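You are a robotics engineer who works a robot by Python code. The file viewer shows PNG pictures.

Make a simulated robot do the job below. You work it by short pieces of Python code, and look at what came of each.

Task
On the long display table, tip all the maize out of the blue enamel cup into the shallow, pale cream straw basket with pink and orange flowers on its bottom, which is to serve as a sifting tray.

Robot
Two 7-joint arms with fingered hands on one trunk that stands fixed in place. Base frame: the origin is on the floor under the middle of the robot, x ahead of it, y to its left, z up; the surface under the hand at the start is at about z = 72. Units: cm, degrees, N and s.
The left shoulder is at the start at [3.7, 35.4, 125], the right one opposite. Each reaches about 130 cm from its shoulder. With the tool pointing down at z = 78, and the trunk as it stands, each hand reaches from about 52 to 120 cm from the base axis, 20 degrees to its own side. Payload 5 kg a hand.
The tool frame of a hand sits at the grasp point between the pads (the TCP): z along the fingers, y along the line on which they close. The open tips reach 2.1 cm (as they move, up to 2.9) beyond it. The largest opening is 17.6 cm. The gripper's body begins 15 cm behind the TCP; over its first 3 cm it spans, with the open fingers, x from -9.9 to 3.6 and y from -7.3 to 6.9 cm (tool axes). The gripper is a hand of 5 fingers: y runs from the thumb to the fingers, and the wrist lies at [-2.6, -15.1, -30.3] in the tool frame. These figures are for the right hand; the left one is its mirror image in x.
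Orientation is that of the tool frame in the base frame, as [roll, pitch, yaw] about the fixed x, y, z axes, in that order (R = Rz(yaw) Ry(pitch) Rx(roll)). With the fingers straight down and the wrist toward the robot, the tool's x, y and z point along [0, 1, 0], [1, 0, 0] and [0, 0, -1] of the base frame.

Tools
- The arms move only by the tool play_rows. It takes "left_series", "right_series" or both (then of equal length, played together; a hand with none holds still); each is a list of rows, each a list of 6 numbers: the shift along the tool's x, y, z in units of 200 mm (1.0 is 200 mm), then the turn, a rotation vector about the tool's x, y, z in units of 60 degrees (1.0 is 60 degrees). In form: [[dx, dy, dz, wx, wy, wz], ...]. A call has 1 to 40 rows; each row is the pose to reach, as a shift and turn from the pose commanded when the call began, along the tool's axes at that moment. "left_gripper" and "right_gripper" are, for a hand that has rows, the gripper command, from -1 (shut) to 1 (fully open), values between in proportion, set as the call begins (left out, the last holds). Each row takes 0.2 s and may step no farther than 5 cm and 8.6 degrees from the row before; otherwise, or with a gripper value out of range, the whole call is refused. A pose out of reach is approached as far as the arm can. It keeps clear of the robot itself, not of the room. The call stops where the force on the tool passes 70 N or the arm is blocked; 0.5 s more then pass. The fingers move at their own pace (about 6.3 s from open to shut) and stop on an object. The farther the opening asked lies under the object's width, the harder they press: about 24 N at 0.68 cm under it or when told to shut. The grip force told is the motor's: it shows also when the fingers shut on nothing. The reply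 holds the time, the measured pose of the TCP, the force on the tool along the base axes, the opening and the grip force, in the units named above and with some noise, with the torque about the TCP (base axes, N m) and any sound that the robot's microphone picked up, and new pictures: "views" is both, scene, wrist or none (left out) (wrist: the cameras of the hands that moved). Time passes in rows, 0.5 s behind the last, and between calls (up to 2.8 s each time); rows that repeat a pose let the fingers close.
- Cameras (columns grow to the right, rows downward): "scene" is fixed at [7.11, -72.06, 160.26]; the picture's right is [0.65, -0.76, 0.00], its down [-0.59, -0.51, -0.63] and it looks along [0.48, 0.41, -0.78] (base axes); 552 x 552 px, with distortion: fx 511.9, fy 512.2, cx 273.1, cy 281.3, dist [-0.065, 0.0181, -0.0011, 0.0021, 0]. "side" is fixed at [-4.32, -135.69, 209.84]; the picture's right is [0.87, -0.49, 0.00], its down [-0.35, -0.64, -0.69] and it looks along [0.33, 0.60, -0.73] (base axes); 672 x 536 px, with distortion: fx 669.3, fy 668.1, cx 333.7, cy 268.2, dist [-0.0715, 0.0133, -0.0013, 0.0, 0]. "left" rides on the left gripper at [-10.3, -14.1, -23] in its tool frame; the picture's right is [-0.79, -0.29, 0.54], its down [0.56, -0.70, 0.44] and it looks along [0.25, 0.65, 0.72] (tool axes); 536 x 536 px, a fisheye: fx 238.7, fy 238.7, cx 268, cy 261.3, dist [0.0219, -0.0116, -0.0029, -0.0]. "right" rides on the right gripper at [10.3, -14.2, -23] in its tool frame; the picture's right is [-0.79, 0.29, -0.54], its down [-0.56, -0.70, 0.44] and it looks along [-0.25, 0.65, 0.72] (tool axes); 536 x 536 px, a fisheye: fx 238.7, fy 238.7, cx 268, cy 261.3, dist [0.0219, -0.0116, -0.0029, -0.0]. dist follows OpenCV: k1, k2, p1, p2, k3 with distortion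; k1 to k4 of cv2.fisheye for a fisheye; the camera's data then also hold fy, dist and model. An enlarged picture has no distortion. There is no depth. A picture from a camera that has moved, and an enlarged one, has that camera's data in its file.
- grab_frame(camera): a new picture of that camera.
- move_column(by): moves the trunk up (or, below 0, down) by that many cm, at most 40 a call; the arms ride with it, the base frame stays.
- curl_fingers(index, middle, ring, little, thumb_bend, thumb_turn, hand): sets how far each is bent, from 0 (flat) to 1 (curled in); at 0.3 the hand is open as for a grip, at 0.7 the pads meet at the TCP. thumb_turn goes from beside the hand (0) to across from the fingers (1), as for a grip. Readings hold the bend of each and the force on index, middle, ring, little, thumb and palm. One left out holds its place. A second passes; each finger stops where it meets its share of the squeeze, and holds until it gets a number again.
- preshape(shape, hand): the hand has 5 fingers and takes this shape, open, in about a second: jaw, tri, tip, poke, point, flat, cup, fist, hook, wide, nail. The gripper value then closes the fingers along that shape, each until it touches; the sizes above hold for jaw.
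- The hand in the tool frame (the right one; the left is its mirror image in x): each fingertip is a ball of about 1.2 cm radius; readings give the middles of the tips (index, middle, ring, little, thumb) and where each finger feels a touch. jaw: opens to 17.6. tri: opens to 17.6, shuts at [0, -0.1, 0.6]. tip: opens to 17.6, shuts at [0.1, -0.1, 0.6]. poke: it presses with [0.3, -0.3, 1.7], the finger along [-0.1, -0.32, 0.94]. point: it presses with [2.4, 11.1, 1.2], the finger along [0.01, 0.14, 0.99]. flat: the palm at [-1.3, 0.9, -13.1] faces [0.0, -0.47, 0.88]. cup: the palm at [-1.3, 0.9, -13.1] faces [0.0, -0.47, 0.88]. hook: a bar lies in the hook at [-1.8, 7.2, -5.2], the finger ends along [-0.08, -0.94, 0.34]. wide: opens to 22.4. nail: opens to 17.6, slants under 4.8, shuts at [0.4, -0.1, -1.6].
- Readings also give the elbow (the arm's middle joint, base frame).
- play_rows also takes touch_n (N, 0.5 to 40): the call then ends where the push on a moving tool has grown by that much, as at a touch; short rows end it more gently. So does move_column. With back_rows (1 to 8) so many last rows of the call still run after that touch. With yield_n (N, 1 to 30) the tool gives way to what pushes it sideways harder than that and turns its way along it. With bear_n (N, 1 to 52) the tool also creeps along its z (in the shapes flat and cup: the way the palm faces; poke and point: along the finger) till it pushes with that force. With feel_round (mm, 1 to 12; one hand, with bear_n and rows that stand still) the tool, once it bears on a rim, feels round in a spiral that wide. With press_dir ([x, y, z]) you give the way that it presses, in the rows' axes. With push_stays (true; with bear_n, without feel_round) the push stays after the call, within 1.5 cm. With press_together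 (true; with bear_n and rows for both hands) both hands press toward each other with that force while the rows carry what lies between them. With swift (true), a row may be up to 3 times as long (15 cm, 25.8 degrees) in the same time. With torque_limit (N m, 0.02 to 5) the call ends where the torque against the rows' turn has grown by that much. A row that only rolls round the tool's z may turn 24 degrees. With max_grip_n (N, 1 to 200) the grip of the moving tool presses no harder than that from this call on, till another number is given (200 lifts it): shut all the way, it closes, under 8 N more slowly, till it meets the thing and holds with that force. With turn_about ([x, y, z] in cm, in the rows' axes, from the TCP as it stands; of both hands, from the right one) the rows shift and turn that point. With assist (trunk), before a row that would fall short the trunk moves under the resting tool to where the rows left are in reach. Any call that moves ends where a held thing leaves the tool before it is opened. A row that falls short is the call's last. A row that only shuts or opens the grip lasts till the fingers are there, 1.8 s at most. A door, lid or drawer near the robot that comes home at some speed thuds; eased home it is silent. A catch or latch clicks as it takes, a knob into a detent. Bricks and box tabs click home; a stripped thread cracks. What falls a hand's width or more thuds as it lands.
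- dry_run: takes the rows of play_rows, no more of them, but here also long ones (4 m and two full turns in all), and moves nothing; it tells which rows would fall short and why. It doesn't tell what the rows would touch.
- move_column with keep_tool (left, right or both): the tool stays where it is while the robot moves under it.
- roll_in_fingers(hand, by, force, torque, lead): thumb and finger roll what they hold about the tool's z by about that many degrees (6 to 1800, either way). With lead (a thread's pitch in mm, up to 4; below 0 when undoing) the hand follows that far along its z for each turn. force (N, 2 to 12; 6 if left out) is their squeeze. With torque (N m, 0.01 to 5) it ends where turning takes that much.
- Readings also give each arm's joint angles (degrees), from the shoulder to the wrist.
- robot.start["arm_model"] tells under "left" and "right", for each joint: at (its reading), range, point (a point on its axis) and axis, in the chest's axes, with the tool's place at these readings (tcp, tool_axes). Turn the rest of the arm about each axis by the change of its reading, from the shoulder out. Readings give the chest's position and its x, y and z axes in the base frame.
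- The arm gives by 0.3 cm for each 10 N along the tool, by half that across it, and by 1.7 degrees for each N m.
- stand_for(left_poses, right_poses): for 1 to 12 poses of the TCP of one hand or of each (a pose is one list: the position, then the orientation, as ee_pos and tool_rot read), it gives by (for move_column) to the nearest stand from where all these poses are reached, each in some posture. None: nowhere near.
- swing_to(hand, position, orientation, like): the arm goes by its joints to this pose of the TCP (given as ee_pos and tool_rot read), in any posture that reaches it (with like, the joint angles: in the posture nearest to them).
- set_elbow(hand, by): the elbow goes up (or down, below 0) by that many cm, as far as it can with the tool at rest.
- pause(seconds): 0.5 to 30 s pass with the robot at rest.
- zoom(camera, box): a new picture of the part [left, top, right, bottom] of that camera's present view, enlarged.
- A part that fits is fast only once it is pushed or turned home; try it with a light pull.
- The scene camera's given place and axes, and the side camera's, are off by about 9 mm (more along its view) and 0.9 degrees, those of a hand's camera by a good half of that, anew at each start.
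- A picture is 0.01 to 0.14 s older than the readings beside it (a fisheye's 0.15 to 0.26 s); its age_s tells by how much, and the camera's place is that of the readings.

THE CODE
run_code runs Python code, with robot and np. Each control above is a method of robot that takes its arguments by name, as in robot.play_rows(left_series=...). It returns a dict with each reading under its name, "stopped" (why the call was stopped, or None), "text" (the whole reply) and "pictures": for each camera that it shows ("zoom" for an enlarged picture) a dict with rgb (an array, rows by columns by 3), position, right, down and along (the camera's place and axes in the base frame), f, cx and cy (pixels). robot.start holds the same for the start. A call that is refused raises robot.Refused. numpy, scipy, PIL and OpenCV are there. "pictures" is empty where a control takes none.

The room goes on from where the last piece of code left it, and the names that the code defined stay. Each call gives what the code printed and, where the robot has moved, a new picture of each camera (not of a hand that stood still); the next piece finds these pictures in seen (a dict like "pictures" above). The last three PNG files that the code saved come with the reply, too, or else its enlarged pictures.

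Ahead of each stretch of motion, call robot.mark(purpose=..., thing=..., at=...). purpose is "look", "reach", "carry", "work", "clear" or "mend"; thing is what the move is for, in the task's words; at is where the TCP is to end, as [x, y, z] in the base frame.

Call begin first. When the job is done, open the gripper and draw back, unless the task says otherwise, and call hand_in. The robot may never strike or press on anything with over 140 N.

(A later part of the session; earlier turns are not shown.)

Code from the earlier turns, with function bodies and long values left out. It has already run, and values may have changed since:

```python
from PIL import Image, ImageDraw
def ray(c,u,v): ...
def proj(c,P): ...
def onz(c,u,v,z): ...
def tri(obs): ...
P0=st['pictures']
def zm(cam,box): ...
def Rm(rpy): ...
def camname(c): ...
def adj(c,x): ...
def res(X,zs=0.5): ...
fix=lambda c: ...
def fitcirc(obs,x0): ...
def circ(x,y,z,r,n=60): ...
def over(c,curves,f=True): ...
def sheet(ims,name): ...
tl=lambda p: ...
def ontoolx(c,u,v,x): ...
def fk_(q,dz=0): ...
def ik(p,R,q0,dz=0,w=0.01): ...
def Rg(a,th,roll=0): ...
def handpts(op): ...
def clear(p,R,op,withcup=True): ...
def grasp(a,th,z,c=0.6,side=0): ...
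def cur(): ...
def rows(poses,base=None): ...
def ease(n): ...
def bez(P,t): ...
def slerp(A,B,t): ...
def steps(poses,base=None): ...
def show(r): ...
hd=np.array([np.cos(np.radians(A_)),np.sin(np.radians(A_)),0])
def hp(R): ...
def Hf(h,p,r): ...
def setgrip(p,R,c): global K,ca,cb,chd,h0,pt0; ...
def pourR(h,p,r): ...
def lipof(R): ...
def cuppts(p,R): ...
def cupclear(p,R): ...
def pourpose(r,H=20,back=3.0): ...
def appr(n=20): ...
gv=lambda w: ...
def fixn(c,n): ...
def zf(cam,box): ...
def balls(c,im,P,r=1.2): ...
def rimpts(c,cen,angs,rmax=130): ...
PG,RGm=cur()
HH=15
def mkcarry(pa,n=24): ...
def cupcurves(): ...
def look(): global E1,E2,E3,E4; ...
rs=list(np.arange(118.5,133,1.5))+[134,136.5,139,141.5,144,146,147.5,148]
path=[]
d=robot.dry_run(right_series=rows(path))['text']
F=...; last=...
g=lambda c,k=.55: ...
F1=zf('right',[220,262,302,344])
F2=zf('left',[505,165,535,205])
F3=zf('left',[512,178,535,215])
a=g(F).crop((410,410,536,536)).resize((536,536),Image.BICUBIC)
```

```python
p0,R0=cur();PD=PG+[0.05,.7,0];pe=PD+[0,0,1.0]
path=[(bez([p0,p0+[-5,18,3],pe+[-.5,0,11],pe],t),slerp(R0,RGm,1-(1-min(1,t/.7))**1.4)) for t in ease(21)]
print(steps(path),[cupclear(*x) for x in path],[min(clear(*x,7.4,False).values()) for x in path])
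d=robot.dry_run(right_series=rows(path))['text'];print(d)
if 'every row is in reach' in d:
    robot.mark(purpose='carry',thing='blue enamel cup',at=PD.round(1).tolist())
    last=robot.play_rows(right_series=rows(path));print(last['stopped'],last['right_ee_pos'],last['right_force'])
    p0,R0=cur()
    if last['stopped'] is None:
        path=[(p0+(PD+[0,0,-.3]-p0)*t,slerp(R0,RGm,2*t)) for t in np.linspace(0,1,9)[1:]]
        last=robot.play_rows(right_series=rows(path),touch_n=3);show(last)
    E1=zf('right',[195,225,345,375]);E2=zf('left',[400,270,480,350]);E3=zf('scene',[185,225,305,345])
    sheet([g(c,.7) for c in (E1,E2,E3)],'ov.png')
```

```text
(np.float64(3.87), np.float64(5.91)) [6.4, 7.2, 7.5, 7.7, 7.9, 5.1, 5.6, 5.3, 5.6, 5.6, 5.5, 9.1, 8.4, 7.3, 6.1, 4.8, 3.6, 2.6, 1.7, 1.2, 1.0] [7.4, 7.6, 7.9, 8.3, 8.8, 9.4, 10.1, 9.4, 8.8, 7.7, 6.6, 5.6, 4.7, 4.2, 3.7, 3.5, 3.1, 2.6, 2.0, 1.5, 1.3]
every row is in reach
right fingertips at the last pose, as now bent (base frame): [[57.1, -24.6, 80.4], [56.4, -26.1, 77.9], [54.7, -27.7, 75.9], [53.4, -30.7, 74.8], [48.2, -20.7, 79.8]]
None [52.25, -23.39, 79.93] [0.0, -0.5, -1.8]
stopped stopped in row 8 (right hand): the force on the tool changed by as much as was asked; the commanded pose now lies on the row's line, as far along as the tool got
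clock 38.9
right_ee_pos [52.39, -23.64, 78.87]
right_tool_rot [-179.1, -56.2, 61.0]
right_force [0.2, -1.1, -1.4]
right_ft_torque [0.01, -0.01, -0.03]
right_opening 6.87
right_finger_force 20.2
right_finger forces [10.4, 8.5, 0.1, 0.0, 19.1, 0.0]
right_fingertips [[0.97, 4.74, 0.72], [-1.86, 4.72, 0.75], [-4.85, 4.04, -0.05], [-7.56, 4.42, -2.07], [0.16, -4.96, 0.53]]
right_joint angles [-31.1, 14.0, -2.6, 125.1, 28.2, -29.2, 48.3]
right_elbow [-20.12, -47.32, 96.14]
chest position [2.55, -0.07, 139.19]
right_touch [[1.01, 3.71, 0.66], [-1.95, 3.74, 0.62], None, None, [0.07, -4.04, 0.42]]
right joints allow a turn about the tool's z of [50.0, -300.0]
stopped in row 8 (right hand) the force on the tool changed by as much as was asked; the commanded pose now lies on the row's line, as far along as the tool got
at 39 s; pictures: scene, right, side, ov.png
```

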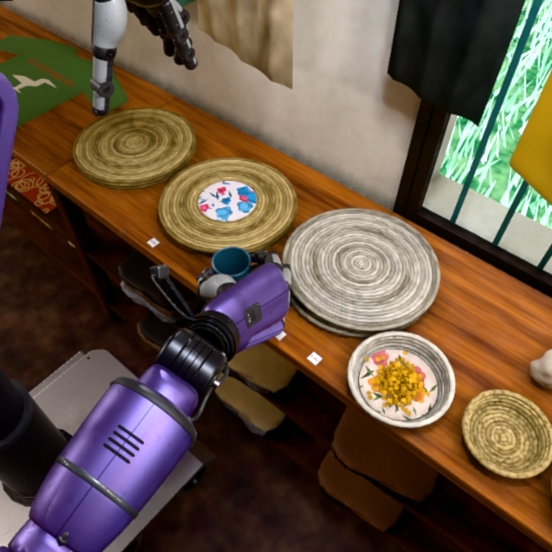

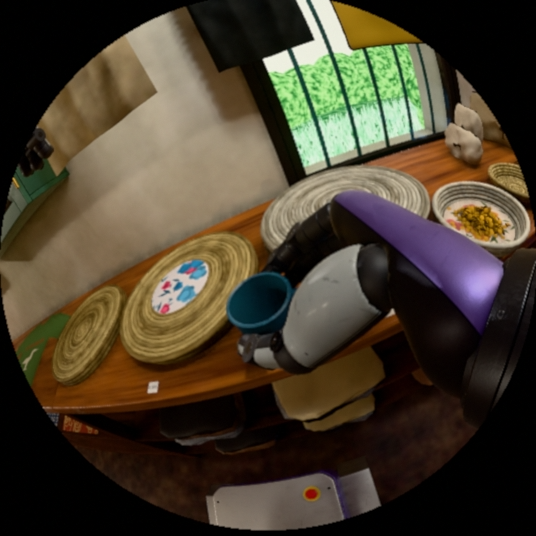

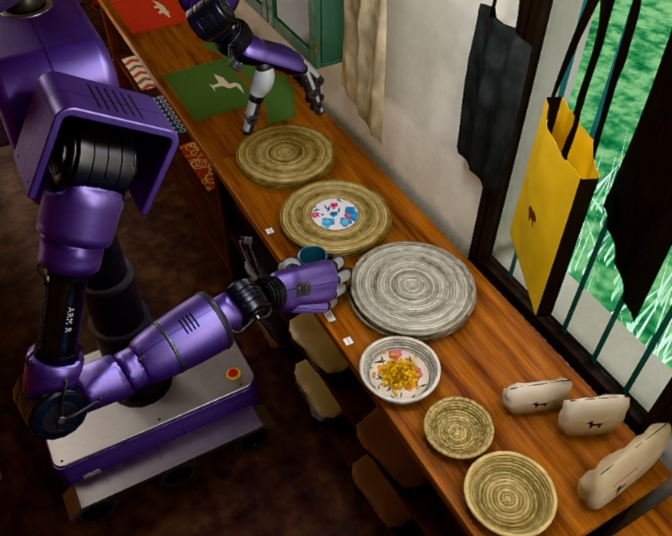

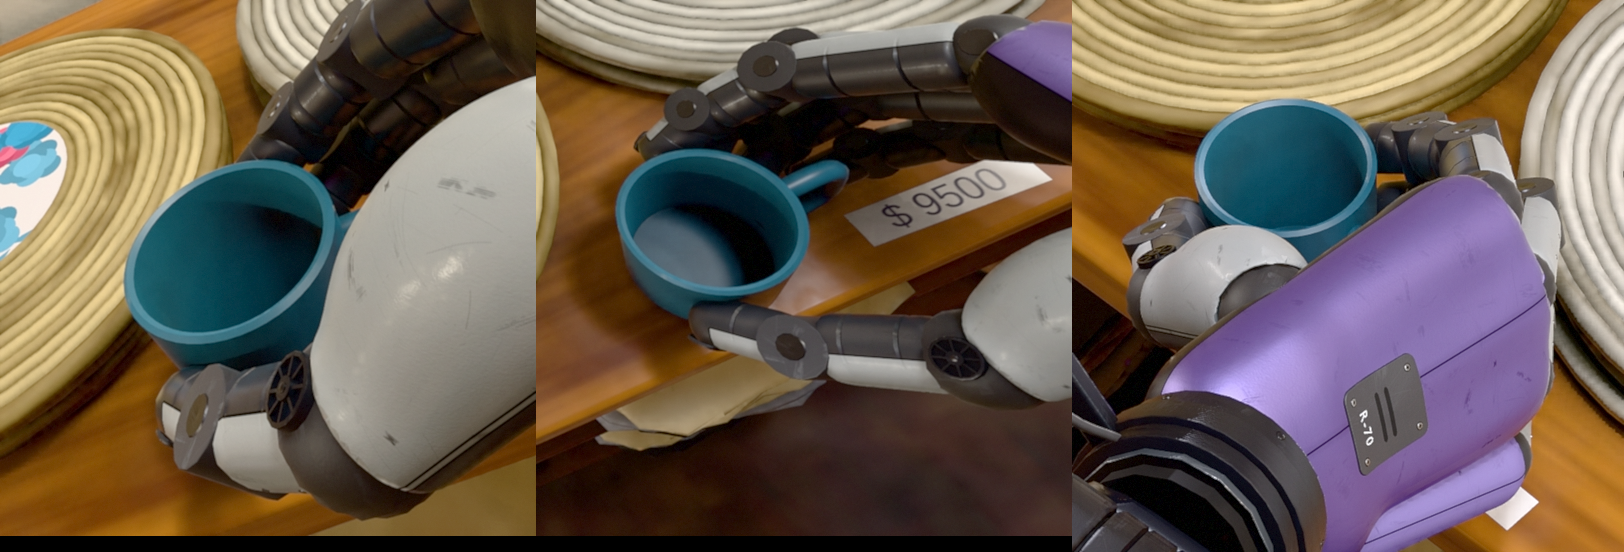

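```python
p0,R0=cur();p1=p0-4*hd+[0,0,7.5];p2=np.array([49.,-39,95])
path=[(p0,R0)]*4+[(bez([p0,p0-1.8*hd+[-.1,0,3.5],p1],t),R0) for t in ease(8)]
path2=[(p1+(p2-p1)*t,slerp(R0,Rg(75,32),t)) for t in ease(9)]
d=robot.dry_run(right_series=rows(path+path2))['text'];print(d)
if 'every row is in reach' in d:
    robot.mark(purpose='clear',thing='blue enamel cup',at=p2.tolist())
    last=robot.play_rows(right_series=[[0]*6],right_gripper=gv(9.7));print(last['stopped'],last['right_opening'],last['right_finger forces'],last.get('right_touch'))
    if last['right_opening']>9.2:
        last=robot.play_rows(right_series=rows(path[4:]));print(last['stopped'],last['right_ee_pos'],last['right_finger forces'])
        if last['stopped'] is None:
            last=robot.play_rows(right_series=rows(path2),right_gripper=1);show(last)
    E2=zf('left',[400,270,480,350]);E3=zf('scene',[195,230,285,320]);E1=zf('side',[345,320,465,416])
    sheet([g(c,.8) for c in (E1,E2,E3)],'ov.png')
```

```text
every row is in reach
right fingertips at the last pose, as now bent (base frame): [[53.8, -39.0, 95.4], [53.4, -40.5, 92.9], [52.3, -42.4, 90.9], [51.7, -45.6, 89.7], [44.3, -37.1, 94.7]]
None 9.49 [0.1, 0.0, 0.0, 0.0, 0.1, 0.0] None
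None [50.47, -26.91, 86.37] [0.0, 0.1, 0.0, 0.0, 0.0, 0.0]
stopped None
clock 45.0
right_ee_pos [49.03, -39.17, 94.64]
right_tool_rot [179.8, -57.8, 74.9]
right_force [0.0, 0.8, -0.3]
right_ft_torque [-0.02, 0.03, -0.02]
right_opening 16.7
right_finger_force 0.0
right_finger forces [0.0, 0.1, 0.1, 0.1, 0.1, 0.0]
right_fingertips [[0.99, 9.62, 0.75], [-1.9, 10.01, 0.71], [-4.84, 10.15, 0.0], [-7.31, 9.41, -3.09], [0.08, -10.1, 0.33]]
right_joint angles [-47.3, 51.9, 19.8, 131.8, 78.1, -20.6, 36.2]
right_elbow [-17.52, -75.55, 116.82]
chest position [2.54, -0.07, 139.19]
right joints allow a turn about the tool's z of [130.0, 0.0]
at 46 s; pictures: scene, right, side, ov.png
```

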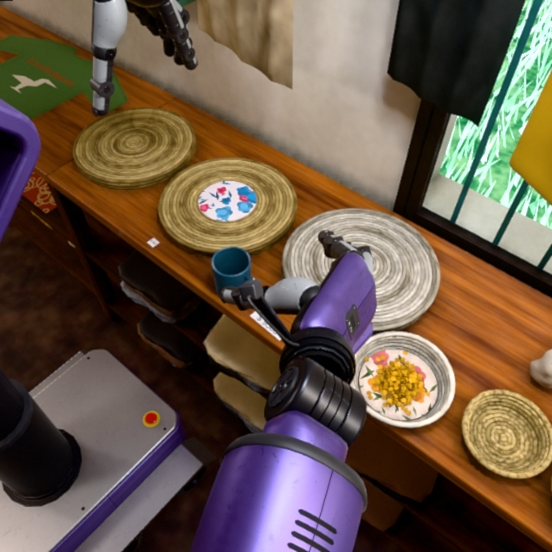

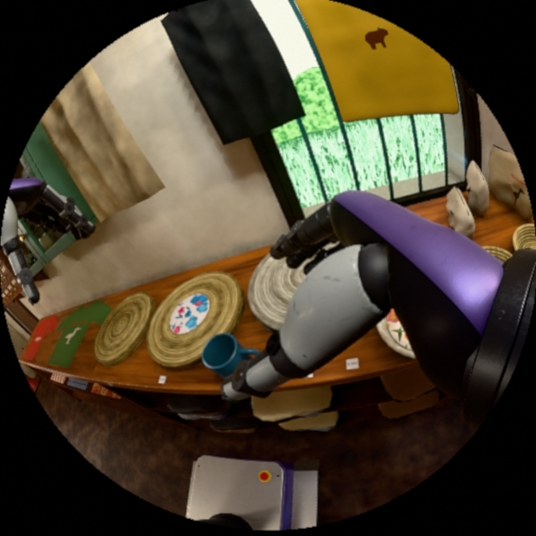

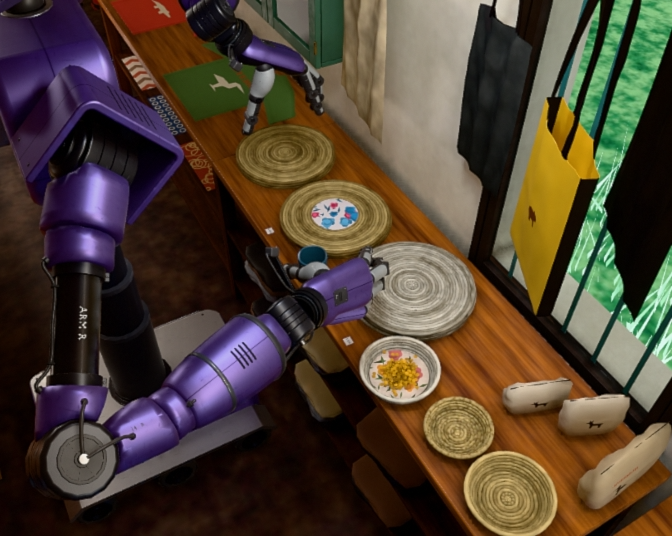

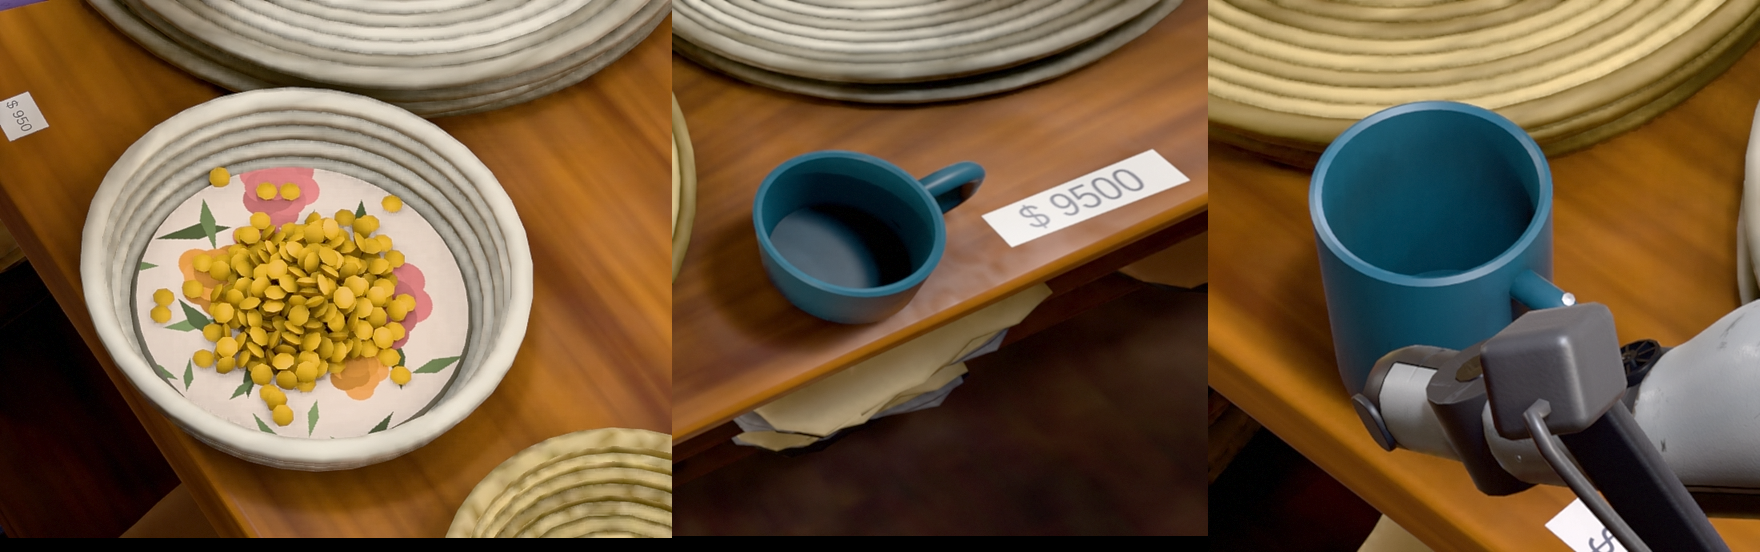

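Request:
hand_in()

```text
Handed in.
```

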